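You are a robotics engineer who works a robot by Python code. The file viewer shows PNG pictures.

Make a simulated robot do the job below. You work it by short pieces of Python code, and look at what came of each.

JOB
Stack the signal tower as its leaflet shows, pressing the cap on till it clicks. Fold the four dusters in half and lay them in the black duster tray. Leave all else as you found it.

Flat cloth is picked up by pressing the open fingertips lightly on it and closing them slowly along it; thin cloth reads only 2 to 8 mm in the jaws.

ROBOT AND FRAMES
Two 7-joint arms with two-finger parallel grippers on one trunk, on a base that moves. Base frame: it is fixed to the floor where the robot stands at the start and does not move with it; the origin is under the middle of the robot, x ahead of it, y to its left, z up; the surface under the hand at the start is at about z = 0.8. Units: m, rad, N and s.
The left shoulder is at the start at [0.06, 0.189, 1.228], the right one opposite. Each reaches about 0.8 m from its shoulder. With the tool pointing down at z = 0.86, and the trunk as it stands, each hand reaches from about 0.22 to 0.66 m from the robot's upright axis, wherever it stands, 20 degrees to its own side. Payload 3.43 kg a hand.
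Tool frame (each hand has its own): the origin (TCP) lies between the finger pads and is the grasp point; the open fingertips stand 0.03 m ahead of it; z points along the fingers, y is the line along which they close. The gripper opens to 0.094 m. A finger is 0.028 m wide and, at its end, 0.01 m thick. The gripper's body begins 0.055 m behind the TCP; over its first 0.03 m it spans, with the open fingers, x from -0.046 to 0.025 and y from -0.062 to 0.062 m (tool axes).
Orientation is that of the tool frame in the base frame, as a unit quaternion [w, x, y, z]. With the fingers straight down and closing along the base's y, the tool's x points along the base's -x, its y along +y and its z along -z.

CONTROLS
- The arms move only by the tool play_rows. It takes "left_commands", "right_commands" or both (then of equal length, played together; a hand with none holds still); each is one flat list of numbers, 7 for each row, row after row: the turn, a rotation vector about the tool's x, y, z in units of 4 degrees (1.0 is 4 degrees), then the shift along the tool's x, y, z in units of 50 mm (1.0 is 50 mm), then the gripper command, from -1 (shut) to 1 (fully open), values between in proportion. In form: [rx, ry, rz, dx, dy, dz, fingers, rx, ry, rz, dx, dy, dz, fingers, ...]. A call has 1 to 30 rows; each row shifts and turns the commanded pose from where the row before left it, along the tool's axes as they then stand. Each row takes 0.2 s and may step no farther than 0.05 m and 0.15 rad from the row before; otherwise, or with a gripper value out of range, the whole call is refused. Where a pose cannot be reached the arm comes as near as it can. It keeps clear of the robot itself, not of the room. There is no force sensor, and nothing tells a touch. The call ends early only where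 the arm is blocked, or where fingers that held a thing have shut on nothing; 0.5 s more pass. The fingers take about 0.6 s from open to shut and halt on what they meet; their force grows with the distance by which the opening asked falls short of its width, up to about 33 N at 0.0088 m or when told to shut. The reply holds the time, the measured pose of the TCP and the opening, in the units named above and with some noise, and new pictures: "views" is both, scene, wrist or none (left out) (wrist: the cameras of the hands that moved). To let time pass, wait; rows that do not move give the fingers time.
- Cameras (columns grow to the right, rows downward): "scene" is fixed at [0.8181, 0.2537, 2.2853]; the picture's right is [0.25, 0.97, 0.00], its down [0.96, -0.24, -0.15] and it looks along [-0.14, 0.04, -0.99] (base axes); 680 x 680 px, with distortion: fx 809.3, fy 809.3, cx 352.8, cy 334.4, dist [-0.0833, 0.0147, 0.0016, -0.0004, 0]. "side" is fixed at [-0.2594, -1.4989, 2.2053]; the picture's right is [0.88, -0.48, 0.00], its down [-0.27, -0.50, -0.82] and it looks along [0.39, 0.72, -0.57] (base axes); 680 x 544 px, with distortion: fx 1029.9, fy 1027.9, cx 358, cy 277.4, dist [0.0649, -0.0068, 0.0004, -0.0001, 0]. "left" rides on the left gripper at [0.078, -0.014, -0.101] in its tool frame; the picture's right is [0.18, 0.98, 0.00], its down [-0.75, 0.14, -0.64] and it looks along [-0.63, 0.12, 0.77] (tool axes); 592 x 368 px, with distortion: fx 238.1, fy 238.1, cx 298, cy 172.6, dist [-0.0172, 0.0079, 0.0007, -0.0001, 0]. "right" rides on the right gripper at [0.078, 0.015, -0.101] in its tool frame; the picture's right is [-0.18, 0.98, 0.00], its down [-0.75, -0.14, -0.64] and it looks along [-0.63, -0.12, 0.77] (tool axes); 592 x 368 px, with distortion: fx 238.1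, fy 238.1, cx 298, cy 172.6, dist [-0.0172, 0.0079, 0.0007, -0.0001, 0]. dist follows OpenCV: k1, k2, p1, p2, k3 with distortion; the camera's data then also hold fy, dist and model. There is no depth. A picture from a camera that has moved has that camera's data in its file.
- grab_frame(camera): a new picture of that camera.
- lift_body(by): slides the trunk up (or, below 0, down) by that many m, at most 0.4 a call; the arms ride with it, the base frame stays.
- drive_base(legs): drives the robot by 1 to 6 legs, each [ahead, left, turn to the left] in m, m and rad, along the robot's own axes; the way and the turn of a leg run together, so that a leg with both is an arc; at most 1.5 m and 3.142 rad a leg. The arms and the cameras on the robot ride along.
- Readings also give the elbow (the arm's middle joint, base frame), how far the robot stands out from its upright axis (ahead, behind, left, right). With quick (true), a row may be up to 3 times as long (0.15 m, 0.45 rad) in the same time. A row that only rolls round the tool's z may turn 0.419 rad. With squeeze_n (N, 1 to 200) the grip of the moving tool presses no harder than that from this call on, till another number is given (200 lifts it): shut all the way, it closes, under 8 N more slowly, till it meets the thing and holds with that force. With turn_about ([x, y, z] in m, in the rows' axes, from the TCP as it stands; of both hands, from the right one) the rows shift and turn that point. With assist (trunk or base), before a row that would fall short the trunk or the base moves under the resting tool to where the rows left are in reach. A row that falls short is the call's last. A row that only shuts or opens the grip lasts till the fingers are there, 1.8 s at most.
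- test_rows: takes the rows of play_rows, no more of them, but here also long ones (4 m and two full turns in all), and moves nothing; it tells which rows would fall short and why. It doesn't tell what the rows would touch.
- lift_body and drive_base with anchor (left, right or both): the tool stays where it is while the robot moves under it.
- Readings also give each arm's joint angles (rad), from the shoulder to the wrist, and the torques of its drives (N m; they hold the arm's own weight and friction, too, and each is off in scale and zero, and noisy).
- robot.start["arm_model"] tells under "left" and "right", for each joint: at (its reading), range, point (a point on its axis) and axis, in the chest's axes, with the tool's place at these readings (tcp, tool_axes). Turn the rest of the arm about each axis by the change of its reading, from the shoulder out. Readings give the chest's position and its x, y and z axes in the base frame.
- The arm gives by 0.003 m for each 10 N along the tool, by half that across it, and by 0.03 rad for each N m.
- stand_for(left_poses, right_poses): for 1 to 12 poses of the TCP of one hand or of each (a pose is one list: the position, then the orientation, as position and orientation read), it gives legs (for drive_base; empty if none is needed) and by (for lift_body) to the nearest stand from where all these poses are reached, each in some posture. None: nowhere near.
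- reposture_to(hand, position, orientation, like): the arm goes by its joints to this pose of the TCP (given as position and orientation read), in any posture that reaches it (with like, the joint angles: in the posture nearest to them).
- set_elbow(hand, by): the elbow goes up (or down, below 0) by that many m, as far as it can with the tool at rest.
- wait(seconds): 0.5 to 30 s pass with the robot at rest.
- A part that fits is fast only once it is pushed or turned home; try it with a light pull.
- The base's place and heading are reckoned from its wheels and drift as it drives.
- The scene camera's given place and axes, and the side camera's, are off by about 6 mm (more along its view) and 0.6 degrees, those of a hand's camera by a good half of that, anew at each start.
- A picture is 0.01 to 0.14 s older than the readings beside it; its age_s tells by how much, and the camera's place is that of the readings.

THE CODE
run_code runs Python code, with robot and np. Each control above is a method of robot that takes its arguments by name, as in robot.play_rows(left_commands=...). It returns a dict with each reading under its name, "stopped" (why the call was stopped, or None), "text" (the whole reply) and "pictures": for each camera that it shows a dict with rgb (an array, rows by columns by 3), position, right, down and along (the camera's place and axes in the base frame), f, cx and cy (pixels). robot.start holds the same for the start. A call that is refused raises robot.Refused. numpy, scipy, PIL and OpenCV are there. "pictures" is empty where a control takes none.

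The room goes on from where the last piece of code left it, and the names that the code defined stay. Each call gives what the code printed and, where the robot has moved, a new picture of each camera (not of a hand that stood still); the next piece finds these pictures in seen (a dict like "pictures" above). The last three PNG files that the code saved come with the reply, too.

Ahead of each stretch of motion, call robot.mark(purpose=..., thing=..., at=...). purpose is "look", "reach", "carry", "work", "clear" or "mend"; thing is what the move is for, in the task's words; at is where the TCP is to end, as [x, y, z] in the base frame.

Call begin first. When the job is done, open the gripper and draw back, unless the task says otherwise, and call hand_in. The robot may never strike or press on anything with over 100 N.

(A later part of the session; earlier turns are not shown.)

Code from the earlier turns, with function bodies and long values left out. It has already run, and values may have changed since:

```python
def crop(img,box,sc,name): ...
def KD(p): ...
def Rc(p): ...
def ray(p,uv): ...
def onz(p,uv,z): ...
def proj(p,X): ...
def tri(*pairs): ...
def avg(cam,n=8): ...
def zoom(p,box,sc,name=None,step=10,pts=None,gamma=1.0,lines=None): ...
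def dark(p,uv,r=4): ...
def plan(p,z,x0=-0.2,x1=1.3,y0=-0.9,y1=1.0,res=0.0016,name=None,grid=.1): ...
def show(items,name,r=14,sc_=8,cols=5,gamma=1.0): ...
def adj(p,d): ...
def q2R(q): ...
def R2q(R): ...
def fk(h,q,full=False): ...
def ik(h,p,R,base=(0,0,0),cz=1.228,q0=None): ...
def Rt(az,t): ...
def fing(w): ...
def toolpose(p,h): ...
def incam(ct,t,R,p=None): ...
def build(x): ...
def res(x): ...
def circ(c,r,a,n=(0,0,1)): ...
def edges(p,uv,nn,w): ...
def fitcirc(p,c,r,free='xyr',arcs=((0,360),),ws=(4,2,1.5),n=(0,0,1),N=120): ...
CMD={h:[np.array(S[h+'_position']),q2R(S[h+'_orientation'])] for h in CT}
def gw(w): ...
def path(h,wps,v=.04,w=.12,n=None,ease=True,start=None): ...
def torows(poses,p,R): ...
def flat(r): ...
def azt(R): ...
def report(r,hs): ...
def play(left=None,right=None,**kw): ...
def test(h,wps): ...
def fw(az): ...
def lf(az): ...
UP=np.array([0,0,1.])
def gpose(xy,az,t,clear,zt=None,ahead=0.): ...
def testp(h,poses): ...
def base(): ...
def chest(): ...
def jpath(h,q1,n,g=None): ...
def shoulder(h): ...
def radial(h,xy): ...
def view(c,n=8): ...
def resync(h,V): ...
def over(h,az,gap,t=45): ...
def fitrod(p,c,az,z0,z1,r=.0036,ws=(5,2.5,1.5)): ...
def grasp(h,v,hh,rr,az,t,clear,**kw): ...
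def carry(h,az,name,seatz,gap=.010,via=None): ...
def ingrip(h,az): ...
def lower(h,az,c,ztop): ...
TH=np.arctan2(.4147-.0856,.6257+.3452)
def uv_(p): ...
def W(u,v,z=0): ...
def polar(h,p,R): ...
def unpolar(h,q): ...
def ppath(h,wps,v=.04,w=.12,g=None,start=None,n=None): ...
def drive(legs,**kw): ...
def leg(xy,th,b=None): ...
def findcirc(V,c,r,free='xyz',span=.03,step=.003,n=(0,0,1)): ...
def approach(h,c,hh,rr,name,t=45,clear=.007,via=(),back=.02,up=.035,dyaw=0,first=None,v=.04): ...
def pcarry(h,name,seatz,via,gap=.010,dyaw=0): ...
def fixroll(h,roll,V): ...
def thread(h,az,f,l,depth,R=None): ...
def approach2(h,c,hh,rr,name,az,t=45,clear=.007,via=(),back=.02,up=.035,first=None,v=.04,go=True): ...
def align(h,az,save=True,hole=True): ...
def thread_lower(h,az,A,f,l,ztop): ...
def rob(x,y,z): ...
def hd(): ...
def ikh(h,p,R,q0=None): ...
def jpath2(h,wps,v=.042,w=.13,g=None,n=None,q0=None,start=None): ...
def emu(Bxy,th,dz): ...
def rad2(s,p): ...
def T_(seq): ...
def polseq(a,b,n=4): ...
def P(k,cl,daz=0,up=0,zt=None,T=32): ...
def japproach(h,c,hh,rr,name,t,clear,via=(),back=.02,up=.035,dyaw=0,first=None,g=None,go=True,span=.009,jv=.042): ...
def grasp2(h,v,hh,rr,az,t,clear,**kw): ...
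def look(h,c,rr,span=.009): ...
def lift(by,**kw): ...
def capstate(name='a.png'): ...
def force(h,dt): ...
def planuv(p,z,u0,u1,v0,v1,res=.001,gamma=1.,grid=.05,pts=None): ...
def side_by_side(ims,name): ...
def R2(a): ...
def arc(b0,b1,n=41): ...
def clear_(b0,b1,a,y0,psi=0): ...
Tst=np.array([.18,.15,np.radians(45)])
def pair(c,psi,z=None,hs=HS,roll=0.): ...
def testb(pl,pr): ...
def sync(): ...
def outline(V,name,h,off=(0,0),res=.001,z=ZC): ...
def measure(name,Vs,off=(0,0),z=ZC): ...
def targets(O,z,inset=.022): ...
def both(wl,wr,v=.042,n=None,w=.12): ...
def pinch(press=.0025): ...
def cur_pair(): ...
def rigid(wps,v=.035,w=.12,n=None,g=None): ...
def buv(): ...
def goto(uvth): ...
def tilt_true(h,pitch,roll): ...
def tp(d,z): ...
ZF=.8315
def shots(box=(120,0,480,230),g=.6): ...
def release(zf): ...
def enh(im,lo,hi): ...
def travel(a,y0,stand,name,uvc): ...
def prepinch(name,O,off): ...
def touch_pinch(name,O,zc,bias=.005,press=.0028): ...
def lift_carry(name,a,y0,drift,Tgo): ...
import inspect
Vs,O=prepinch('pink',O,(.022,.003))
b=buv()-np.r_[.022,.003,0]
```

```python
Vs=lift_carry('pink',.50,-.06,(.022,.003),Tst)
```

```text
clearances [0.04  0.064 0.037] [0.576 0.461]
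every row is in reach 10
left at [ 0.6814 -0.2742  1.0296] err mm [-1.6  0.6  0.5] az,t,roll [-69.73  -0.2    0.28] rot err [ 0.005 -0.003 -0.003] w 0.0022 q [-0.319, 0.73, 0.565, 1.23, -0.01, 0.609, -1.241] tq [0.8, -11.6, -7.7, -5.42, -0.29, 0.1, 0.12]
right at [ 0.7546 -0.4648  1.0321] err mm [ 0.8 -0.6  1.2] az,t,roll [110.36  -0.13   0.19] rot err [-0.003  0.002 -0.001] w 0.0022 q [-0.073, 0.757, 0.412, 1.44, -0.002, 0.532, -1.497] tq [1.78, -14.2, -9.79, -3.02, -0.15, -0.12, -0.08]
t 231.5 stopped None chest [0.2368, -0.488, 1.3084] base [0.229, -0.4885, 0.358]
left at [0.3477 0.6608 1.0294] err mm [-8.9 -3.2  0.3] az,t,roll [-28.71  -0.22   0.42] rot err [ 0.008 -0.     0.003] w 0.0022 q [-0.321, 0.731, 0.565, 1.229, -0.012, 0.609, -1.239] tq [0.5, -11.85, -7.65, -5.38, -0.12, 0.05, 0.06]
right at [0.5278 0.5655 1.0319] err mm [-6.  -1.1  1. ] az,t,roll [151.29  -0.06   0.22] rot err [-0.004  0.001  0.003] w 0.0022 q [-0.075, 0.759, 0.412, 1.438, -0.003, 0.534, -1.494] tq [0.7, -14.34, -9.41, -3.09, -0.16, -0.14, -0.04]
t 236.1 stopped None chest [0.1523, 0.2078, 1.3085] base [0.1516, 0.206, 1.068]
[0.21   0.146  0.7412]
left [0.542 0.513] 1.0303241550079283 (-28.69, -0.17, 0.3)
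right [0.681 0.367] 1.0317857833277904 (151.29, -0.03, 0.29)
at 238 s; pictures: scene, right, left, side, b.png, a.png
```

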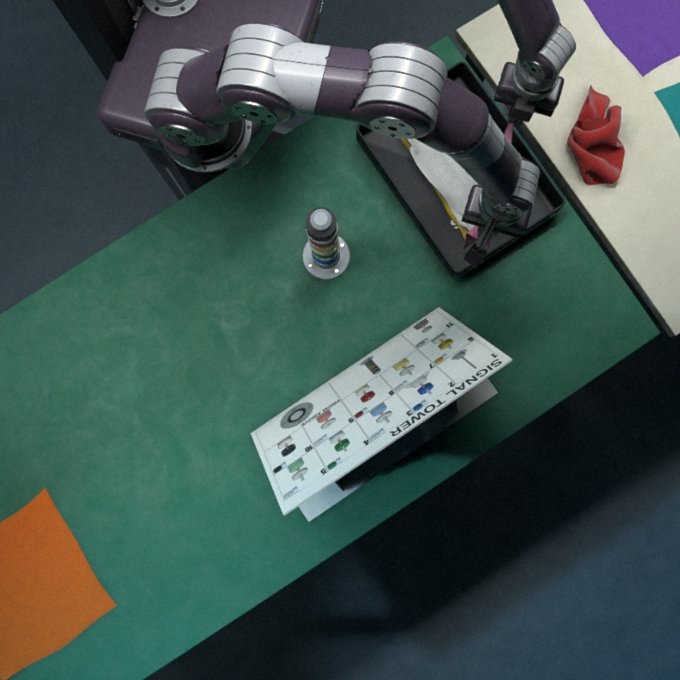

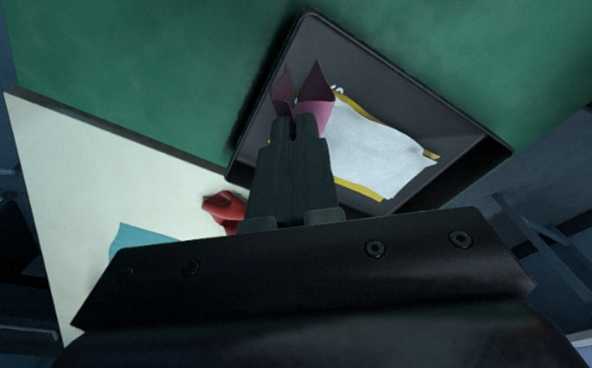

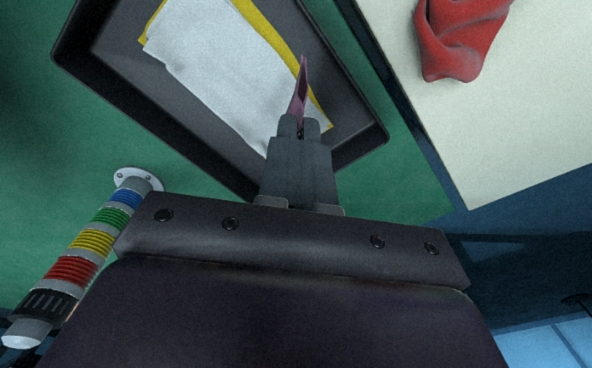

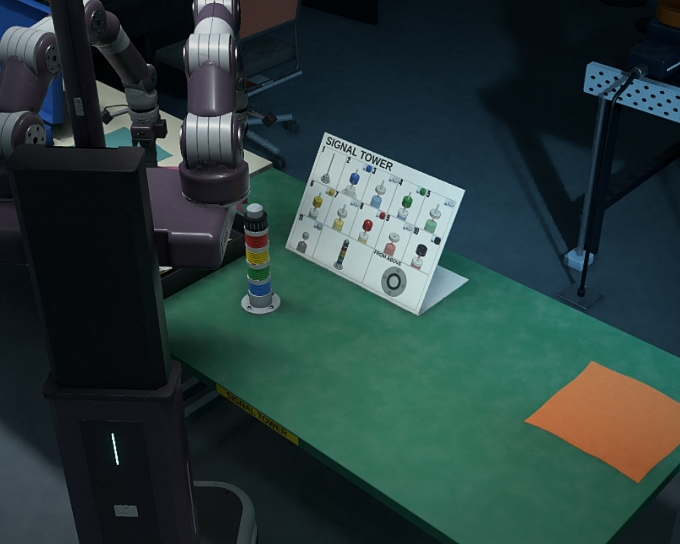

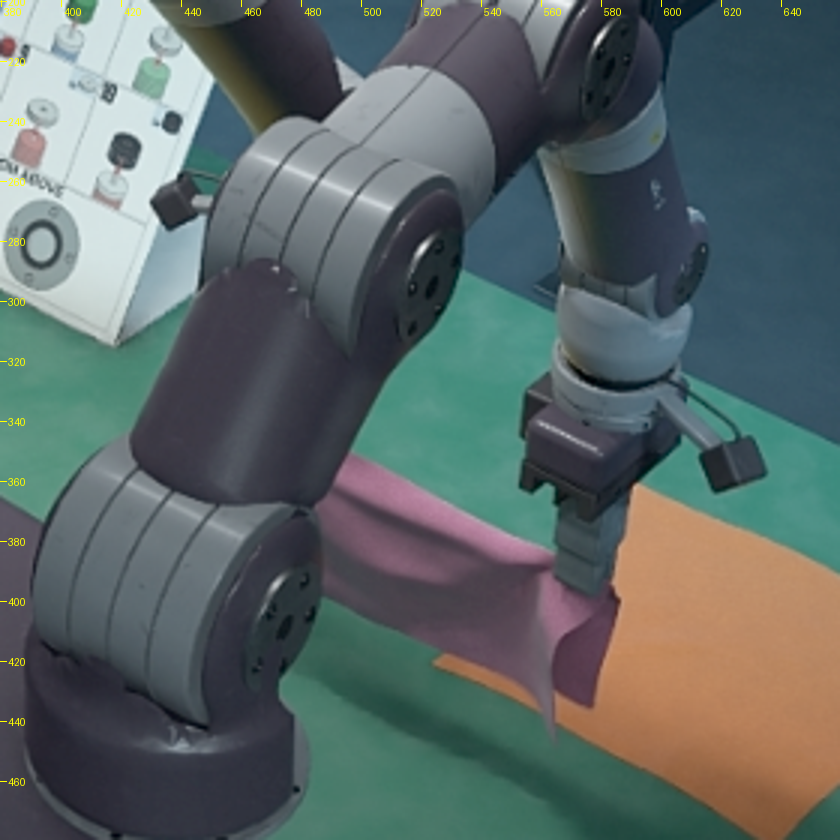

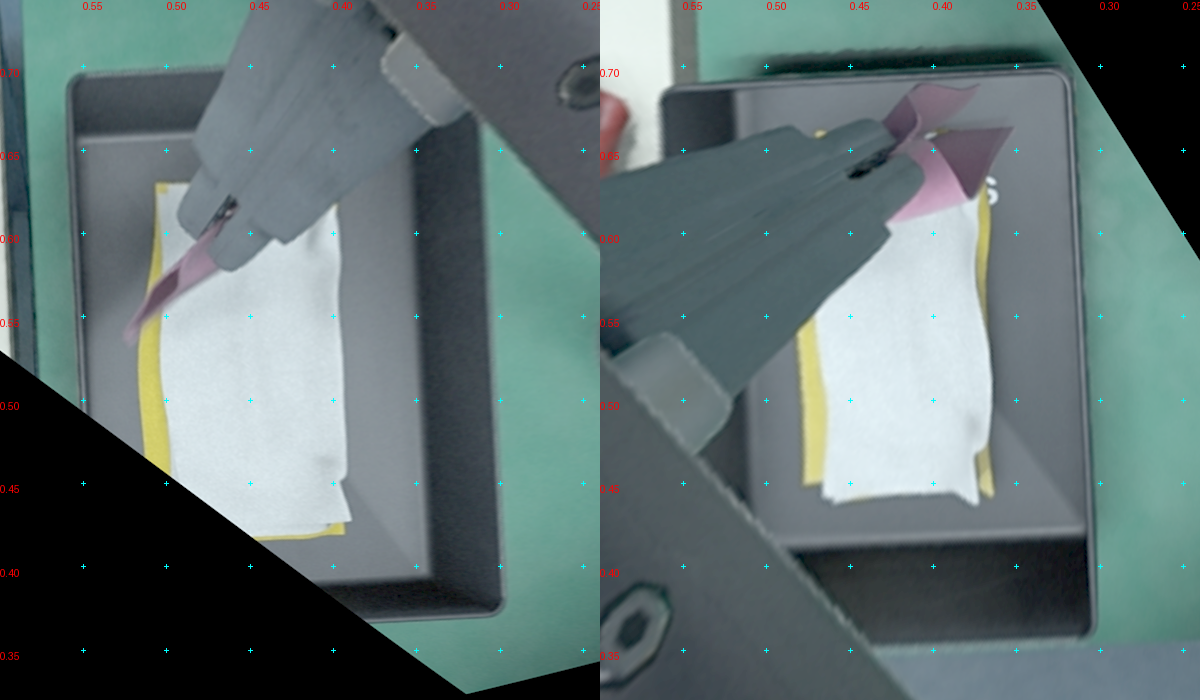

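```python
TC=W(.528,.430); tpsi=np.degrees(TH)+92.4
out=rigid([tp(.076,1.018),tp(.082,.970)],v=.03,w=.11)
txt=testb(out['left'],out['right']); print(txt,len(out['left']))
if txt.startswith('every'):
    play(**out); Vs=shots()
    side_by_side([planuv(Vs[h],.81,.32,.74,.24,.60,res=.0006,gamma=.5) for h in('left','right')],'b.png')
```

```text
every row is in reach 11
left at [0.2368 0.6188 0.9676] err mm [-1.8  1.8 -1.7] az,t,roll [20.17  0.04  0.23] rot err [ 0.004  0.001 -0.   ] w 0.0022 q [-0.19, 0.602, 0.815, 1.494, -0.019, 0.225, -0.506] tq [0.11, -10.02, -6.23, -2.98, 0.09, 0.02, 0.04]
right at [0.4278 0.689  0.9702] err mm [ 1.5 -0.5 -0.5] az,t,roll [-159.96    0.02    0.11] rot err [-0.002 -0.    -0.002] w 0.0022 q [-0.347, 1.237, 0.211, 0.915, -0.002, 0.775, -2.075] tq [0.69, -16.34, -11.16, -4.58, 0.03, -0.06, -0.13]
t 241.0 stopped None chest [0.152, 0.2076, 1.3085] base [0.1516, 0.2059, 1.068]
at 241 s; pictures: scene, right, left, side, a.png, b.png
```

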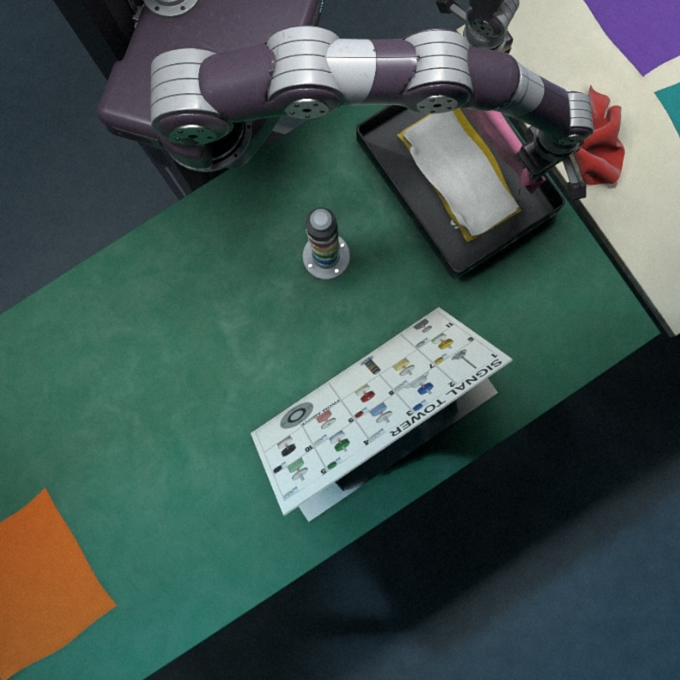

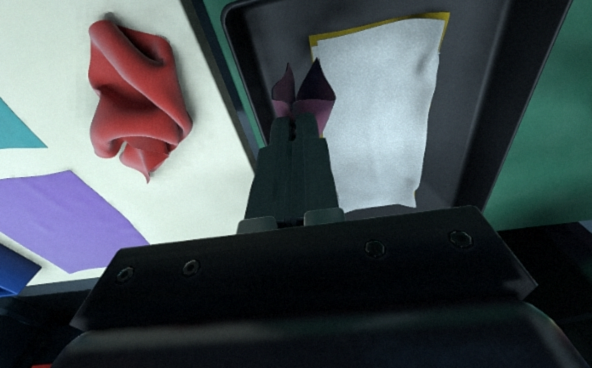

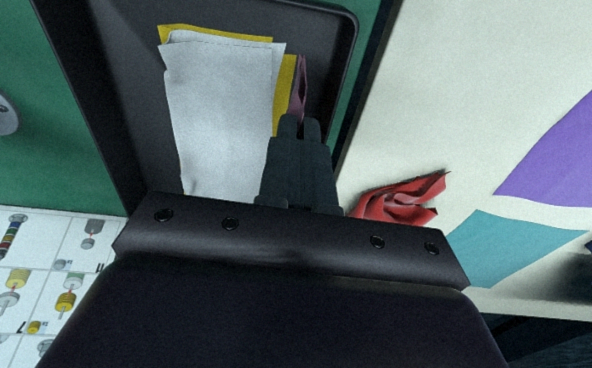

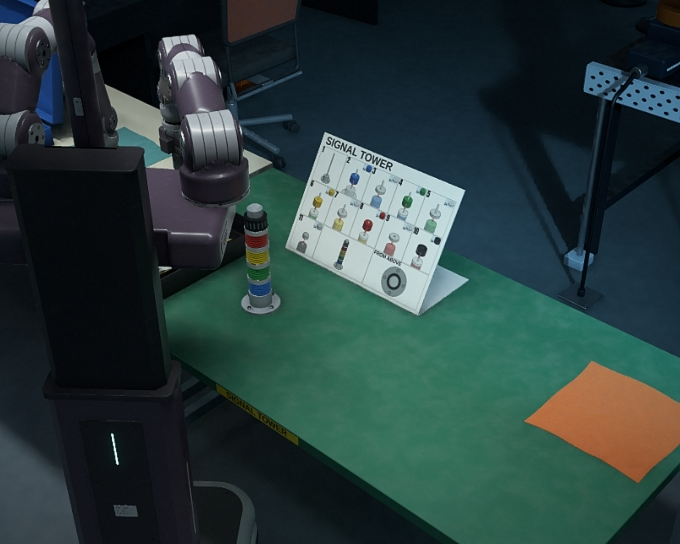

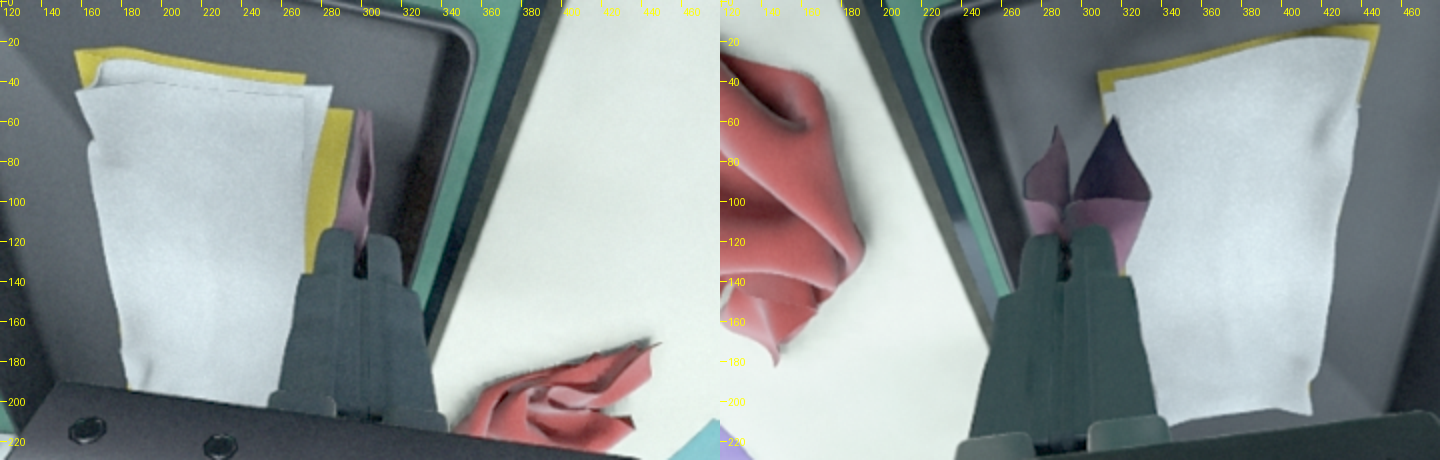

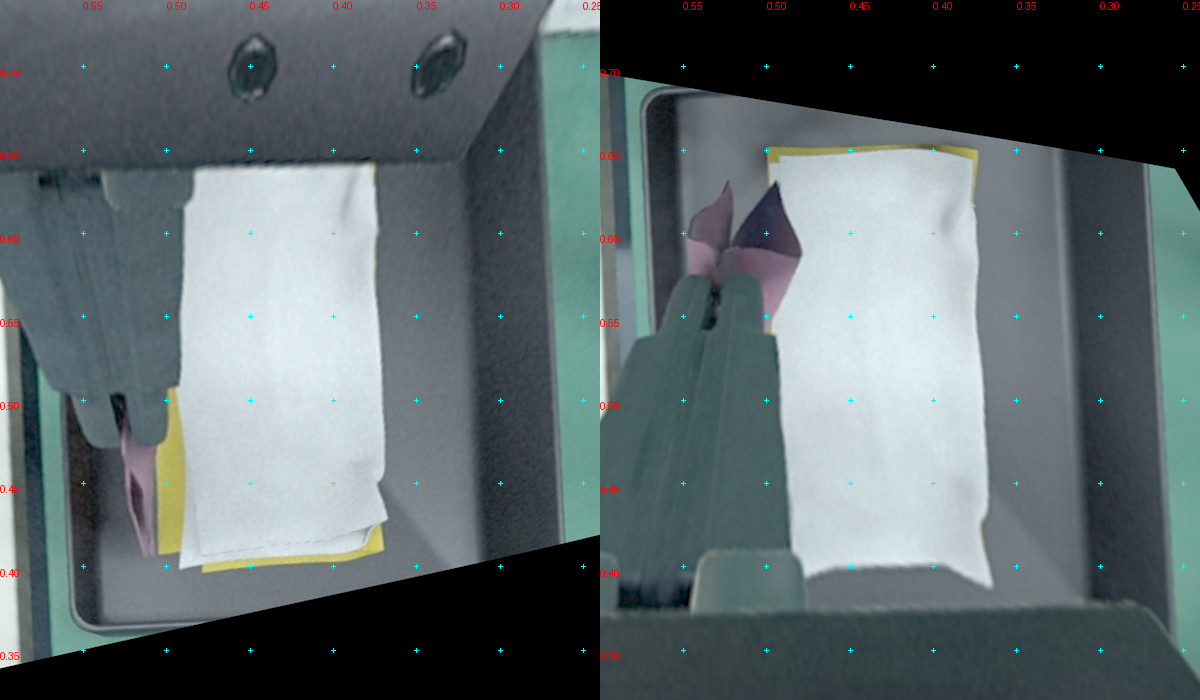

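```python
Z1=ZF+.008
out=rigid([tp(.067,Z1+.106),tp(.039,Z1+.084),tp(0,Z1+.05),tp(-.03,Z1+.022),tp(-.041,Z1+.010)],v=.018)
txt=testb(out['left'],out['right']); print(txt,len(out['left']))
if txt.startswith('every'):
    play(**out); Vs=shots((60,0,540,230))
    side_by_side([planuv(Vs[h],.812,.34,.72,.28,.58,res=.0006,gamma=.6) for h in('left','right')],'b.png')
```

```text
every row is in reach 11
left at [0.2819 0.5051 0.8464] err mm [-1.1  2.9 -2.4] az,t,roll [20.17  0.04  0.23] rot err [ 0.004  0.001 -0.   ] w 0.0022 q [-0.543, 0.908, 1.0, 1.197, -0.131, 0.035, -0.042] tq [0.24, -9.08, -5.08, -1.72, 0.16, 0.11, 0.05]
right at [0.4723 0.5725 0.85  ] err mm [ 1.7 -2.2 -0.2] az,t,roll [-159.96    0.      0.  ] rot err [ 0.     0.    -0.002] w 0.0022 q [-0.201, 1.257, 0.457, 1.098, -0.002, 0.328, -2.22] tq [0.12, -13.99, -8.53, -2.57, -0.04, -0.05, -0.07]
t 244.1 stopped None chest [0.1522, 0.2068, 1.3084] base [0.1516, 0.2059, 1.068]
at 244 s; pictures: scene, right, left, side, a.png, b.png
```

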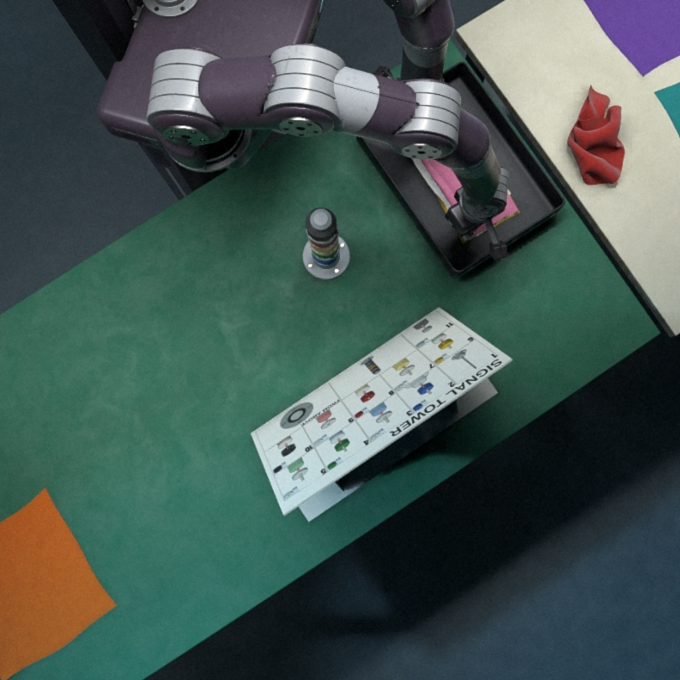

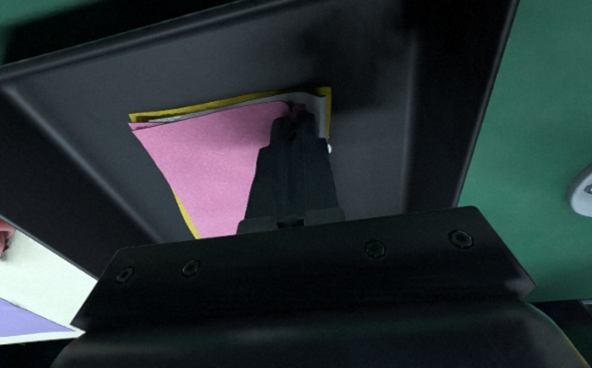

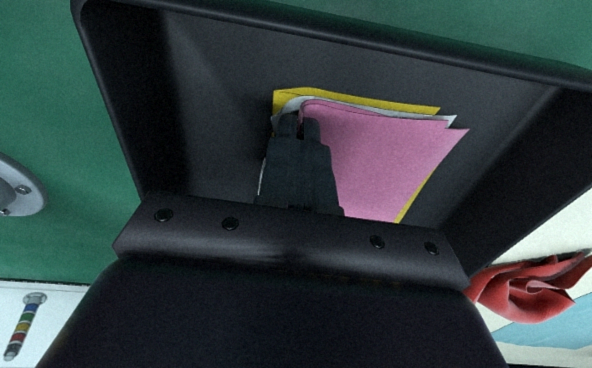

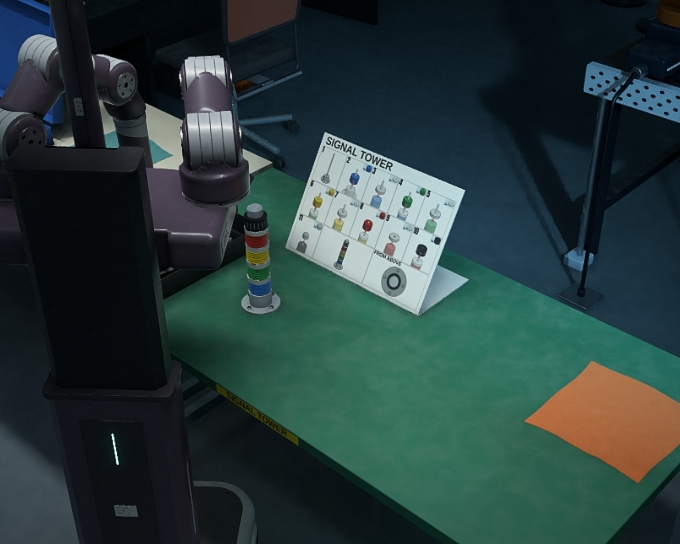

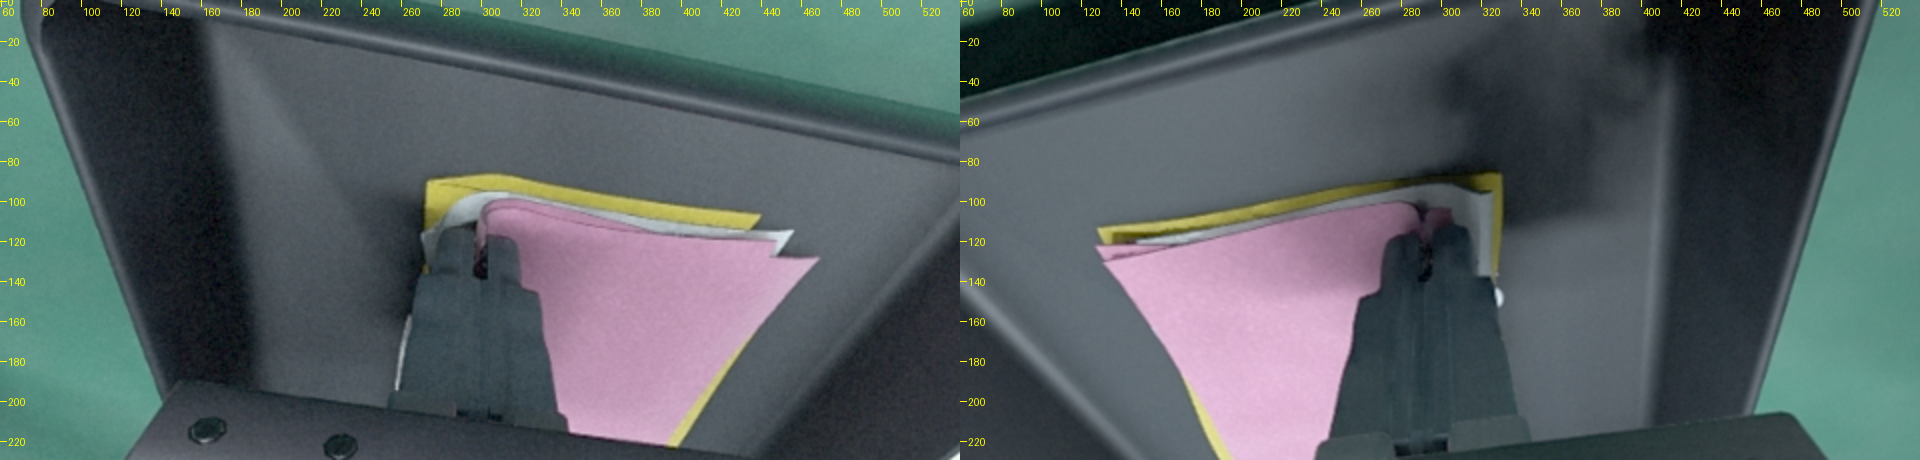

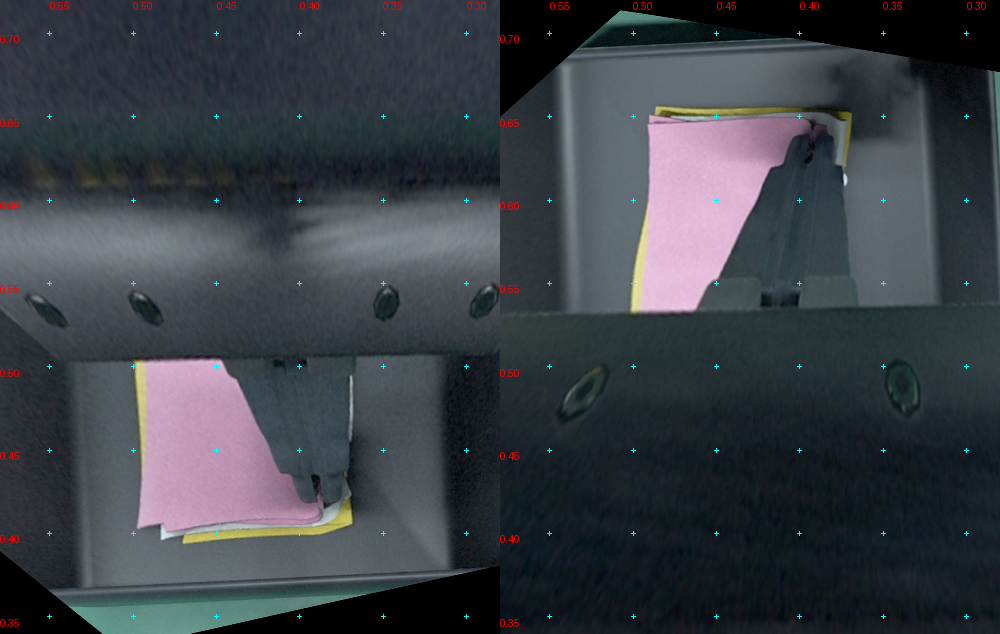

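```python
robot.mark(purpose='clear',thing='pink duster',at=list(CMD['right'][0]+UP*.11))
rows=release(Z1); play(**rows)
Vs={h:view(h,4) for h in CMD}
side_by_side([planuv(Vs[h],.812,.34,.72,.28,.58,res=.0005,gamma=.6) for h in('left','right')],'a.png')
print(buv(),clear_(buv(),np.array([.26,-.52,0]),.485,-.155))
```

```text
left at [0.2876 0.4887 0.9569] err mm [-1.1  1.4 -1.9] az,t,roll [20.28  0.06  0.34] rot err [0.006 0.001 0.002] w 0.0405 q [-0.6, 0.473, 1.031, 1.496, -0.04, 0.136, -0.075] tq [-0.32, -8.56, -6.23, -3.26, -0.05, 0.12, 0.07]
right at [0.4775 0.5582 0.9603] err mm [ 1.1 -1.6  0.1] az,t,roll [-159.96    0.11   -0.02] rot err [-0.     0.002 -0.002] w 0.0405 q [-0.178, 0.867, 0.515, 1.396, 0.003, 0.361, -2.248] tq [0.4, -13.8, -9.48, -2.6, 0.1, -0.17, -0.09]
t 246.7 stopped None chest [0.1522, 0.2064, 1.3084] base [0.1516, 0.2059, 1.068]
[0.21   0.146  0.7412] (array([0.158, 0.   , 0.04 ]), array([ 0.745, -0.675]))
at 247 s; pictures: scene, right, left, side, a.png
```

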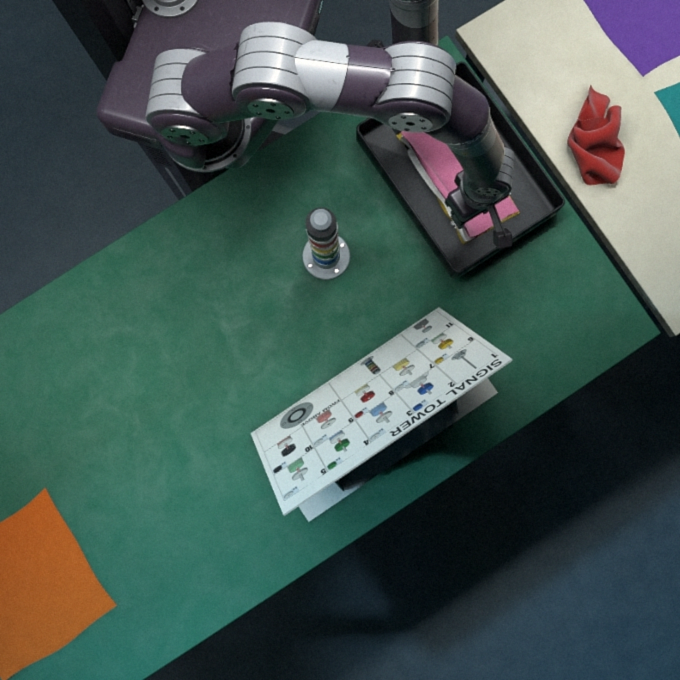

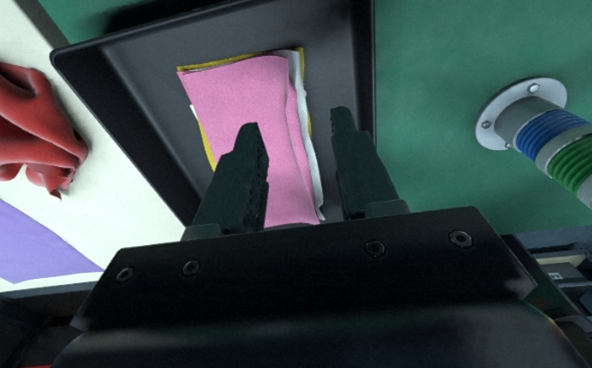

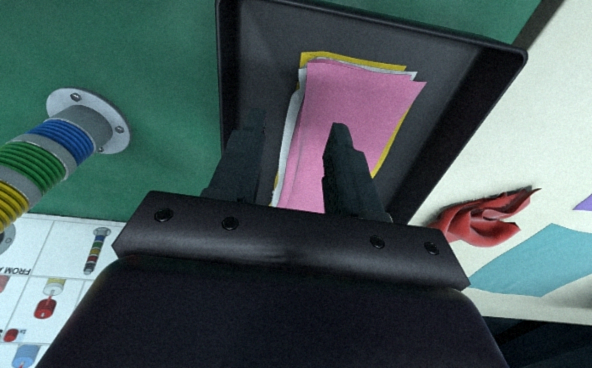

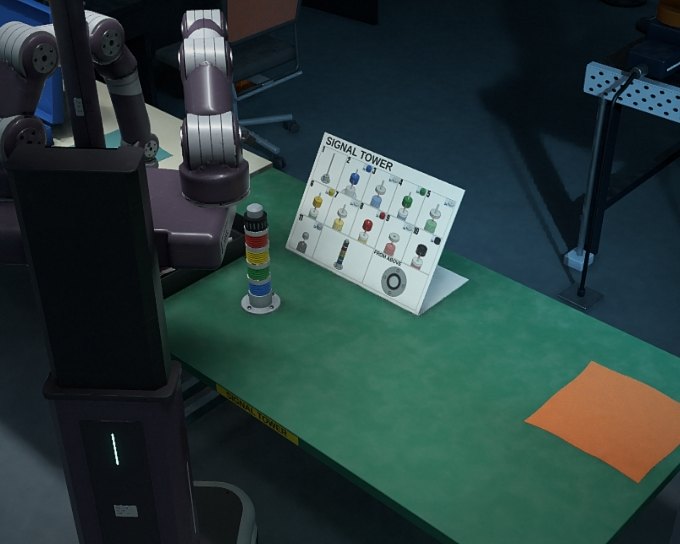

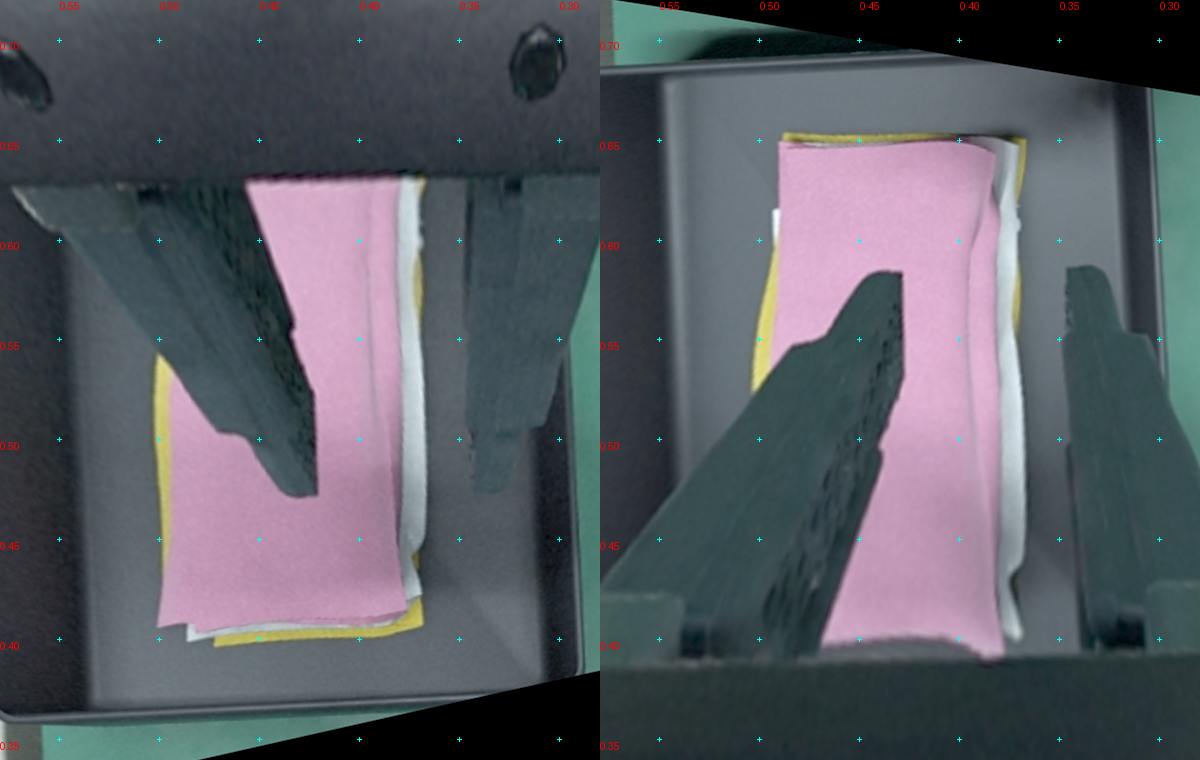

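```python
Vs={h:view(h,8) for h in CMD}
side_by_side([zoom(Vs['left'],(250,30,450,230),4,None,20,gamma=1.3),zoom(Vs['right'],(160,30,360,230),4,None,20,gamma=1.3)],'a.png')
b0=buv()+np.r_[.008,-.015,0]
for b1 in([.26,-.515,.03],[.24,-.515,.03]):
    print(clear_(b0,np.array(b1),.485,-.165))
    P=np.array([b[:2]+R2(b[2])@[.485,-.165+s] for b in arc(b0,np.array(b1)) for s in(-.1,.1,-.19,.19)]); m=abs(P[:,1]-.035)<.25; print(P[m,0].max())
```

```text
(array([0.158, 0.   , 0.046]), array([ 0.75 , -0.665]))
0.8816371927885552
(array([0.152, 0.   , 0.047]), array([ 0.73 , -0.665]))
0.8741873051821621
at 247 s; pictures: a.png
```

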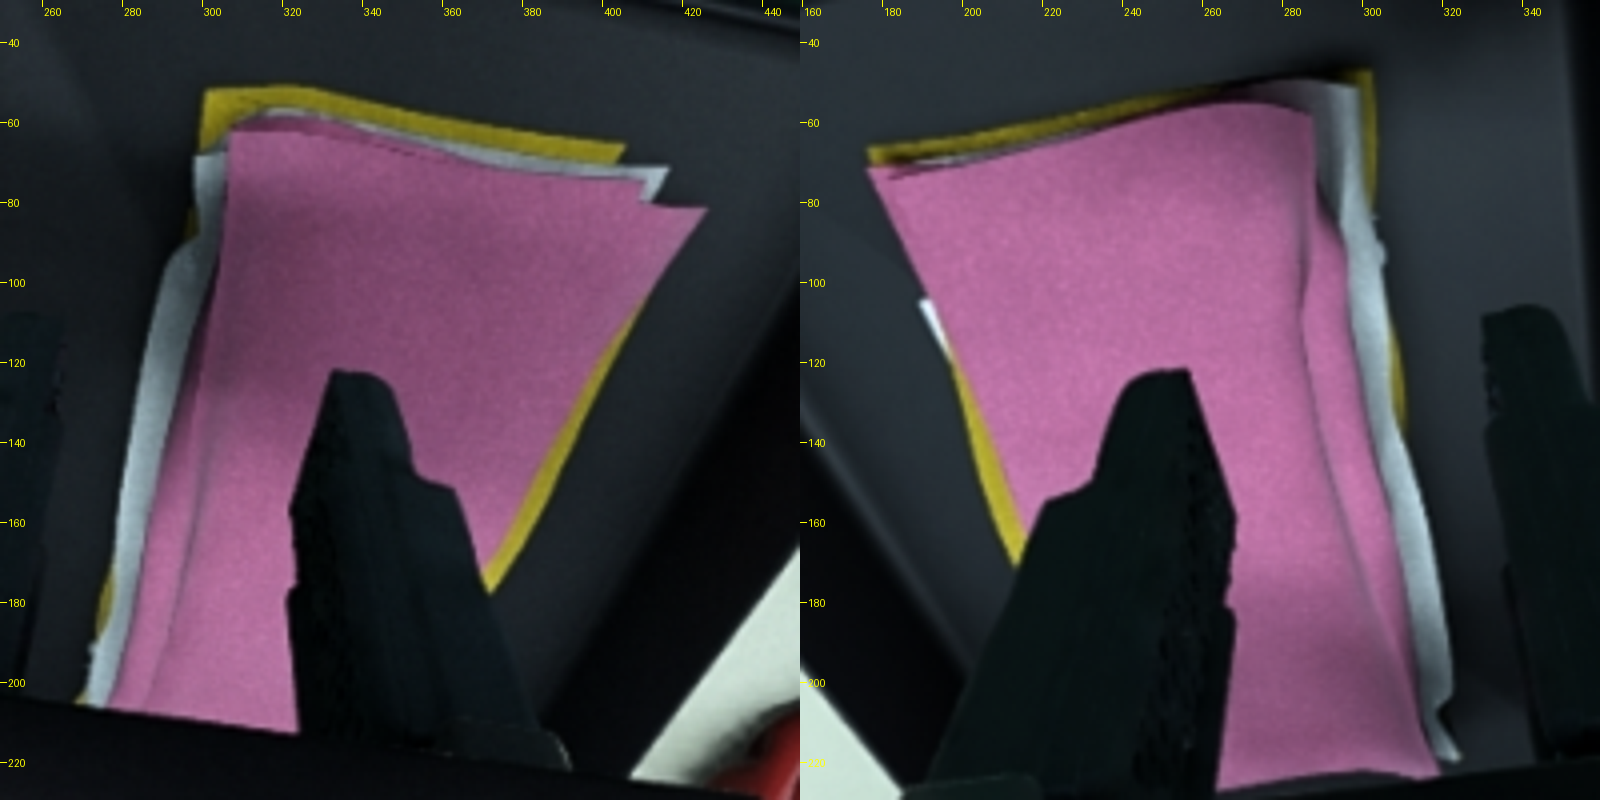

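```python
Vs=travel(.485,-.165,(.27,-.50,0.),'orange',(.744,-.675))
if Vs: O=measure('orange',Vs,(.024,.003))
```

```text
every row is in reach 9
left at [0.4416 0.5992 1.1129] err mm [-0.2 -0.6 -1.4] az,t,roll [-29.8   -0.31   0.27] rot err [ 0.007  0.002 -0.001] w 0.0504 q [-0.541, 0.675, 0.503, 1.07, -0.009, 0.89, -1.042] tq [0.01, -12.19, -8.55, -7.27, 0.05, 0.0, 0.1]
right at [0.6188 0.5015 1.1159] err mm [ 0.8 -1.4  0.2] az,t,roll [149.98  -0.14   0.08] rot err [-0.002 -0.001 -0.004] w 0.0504 q [0.178, 0.548, 0.393, 1.515, -0.007, 0.686, -1.723] tq [-0.24, -12.97, -10.04, -3.42, 0.01, -0.18, -0.06]
t 248.9 stopped None chest [0.1536, 0.2066, 1.3084] base [0.1516, 0.2059, 1.068]
left at [ 0.9065 -0.2734  1.1126] err mm [ 1.6 -0.2 -1.7] az,t,roll [-71.04  -0.24   0.53] rot err [ 0.007 -0.007  0.002] w 0.0504 q [-0.541, 0.677, 0.503, 1.068, -0.009, 0.888, -1.038] tq [0.47, -11.76, -8.85, -7.79, 0.03, 0.12, 0.01]
right at [ 0.9746 -0.4644  1.1158] err mm [ 1.7 -1.9  0.1] az,t,roll [108.71  -0.13   0.19] rot err [-0.003  0.002 -0.002] w 0.0504 q [0.182, 0.552, 0.391, 1.511, -0.003, 0.689, -1.73] tq [-0.21, -12.36, -10.55, -4.3, 0.07, -0.03, -0.06]
t 253.0 stopped None chest [0.43, -0.3765, 1.3084] base [0.4267, -0.3766, 0.345]
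[ 0.283  -0.494   0.0182]
left {'N': array([ 0.6547, -0.5442]), 'F': array([ 0.9018, -0.5372]), 'mid': array([ 0.7782, -0.5412])} side 0.2471 off [0.039 0.007] [0.034 0.012]
right {'N': array([ 0.6598, -0.7783]), 'F': array([ 0.9088, -0.7703]), 'mid': array([ 0.7843, -0.7823])} side 0.2491 off [0.039 0.022] [0.037 0.029]
at 253 s; pictures: scene, right, left, side, a.png
```

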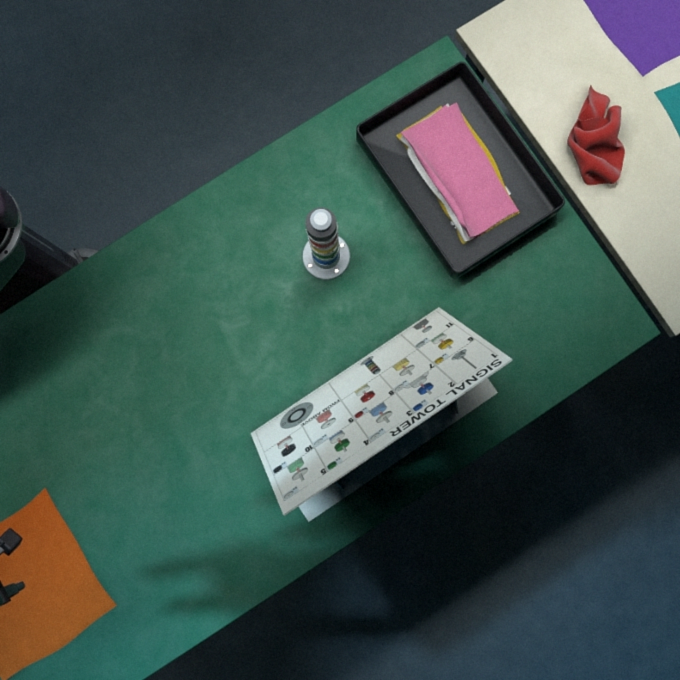

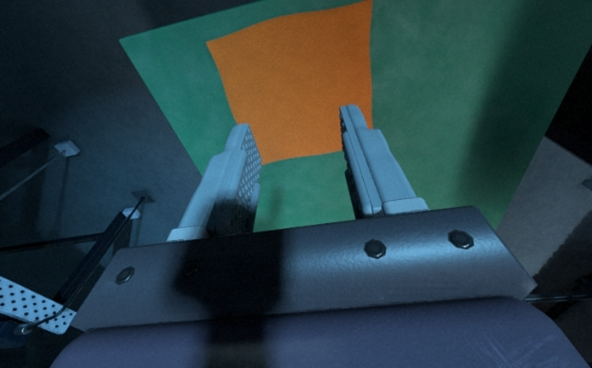

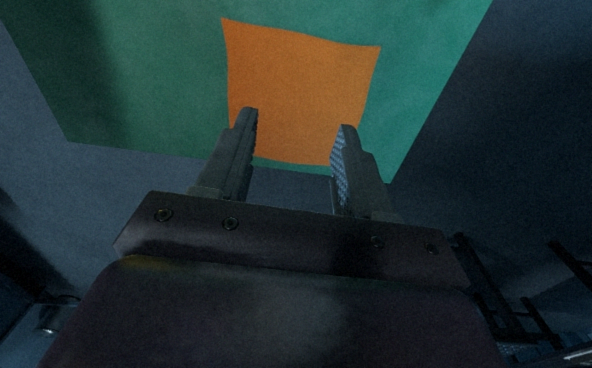

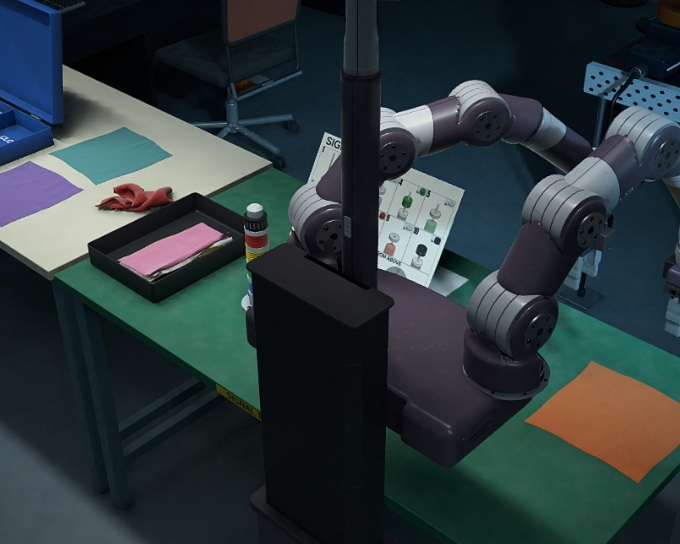

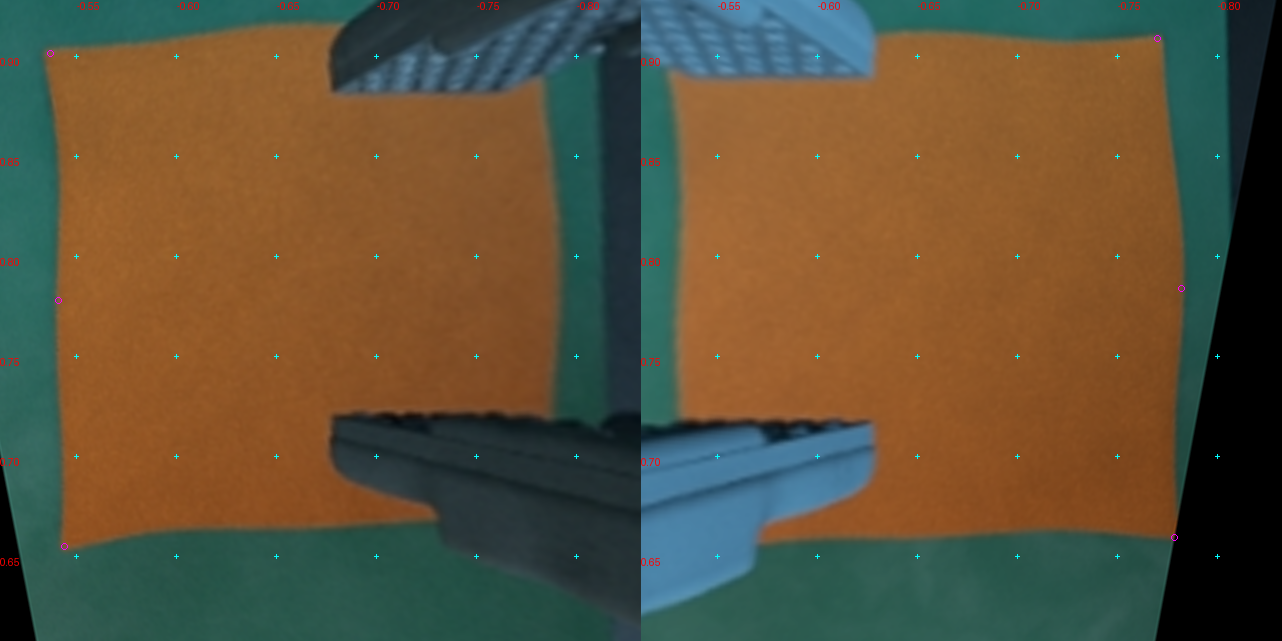

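```python
O['left']['F']=np.array([.903,-.535]); O['left']['mid'][0]=.779
Vs,O=prepinch('orange',O,(.037,.017))
zoom(view('side',6),(80,180,280,320),6,'b.png',20,gamma=.7)
```

```text
every row is in reach
left at [ 0.9227 -0.2792  0.8668] err mm [ 1.3  3.2 -1.2] az,t,roll [-69.22  -0.17   0.44] rot err [ 0.005 -0.006  0.001] w 0.0504 q [-0.548, 1.468, 0.353, 0.592, -0.01, 0.723, -0.998] tq [0.04, -14.1, -7.59, -6.47, 0.03, -0.07, 0.06]
right at [ 0.99   -0.4684  0.8683] err mm [ 0.4 -1.1  0.3] az,t,roll [110.78  -0.1    0.35] rot err [-0.004  0.005  0.001] w 0.0504 q [0.197, 1.244, 0.431, 1.051, -0.009, 0.419, -1.777] tq [0.41, -15.17, -8.97, -2.7, 0.02, -0.15, -0.08]
t 255.2 stopped None chest [0.4305, -0.3756, 1.3084] base [0.4267, -0.3766, 0.345]
left {'N': array([ 0.6538, -0.5412]), 'F': array([ 0.8988, -0.5342]), 'mid': array([ 0.7763, -0.5392])} side 0.2451 off [0.038 0.01 ] [0.031 0.015]
right {'N': array([ 0.6607, -0.7803]), 'F': array([ 0.9098, -0.7723]), 'mid': array([ 0.7852, -0.7839])} side 0.2491 off [0.04 0.02] [0.038 0.027]
left [ 0.785 -0.562] 0.8675665576315104 (-69.21, -0.02, 0.34)
right [ 0.787 -0.76 ] 0.8678555850828872 (110.69, -0.1, 0.45)
at 255 s; pictures: scene, right, left, side, a.png, b.png
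```

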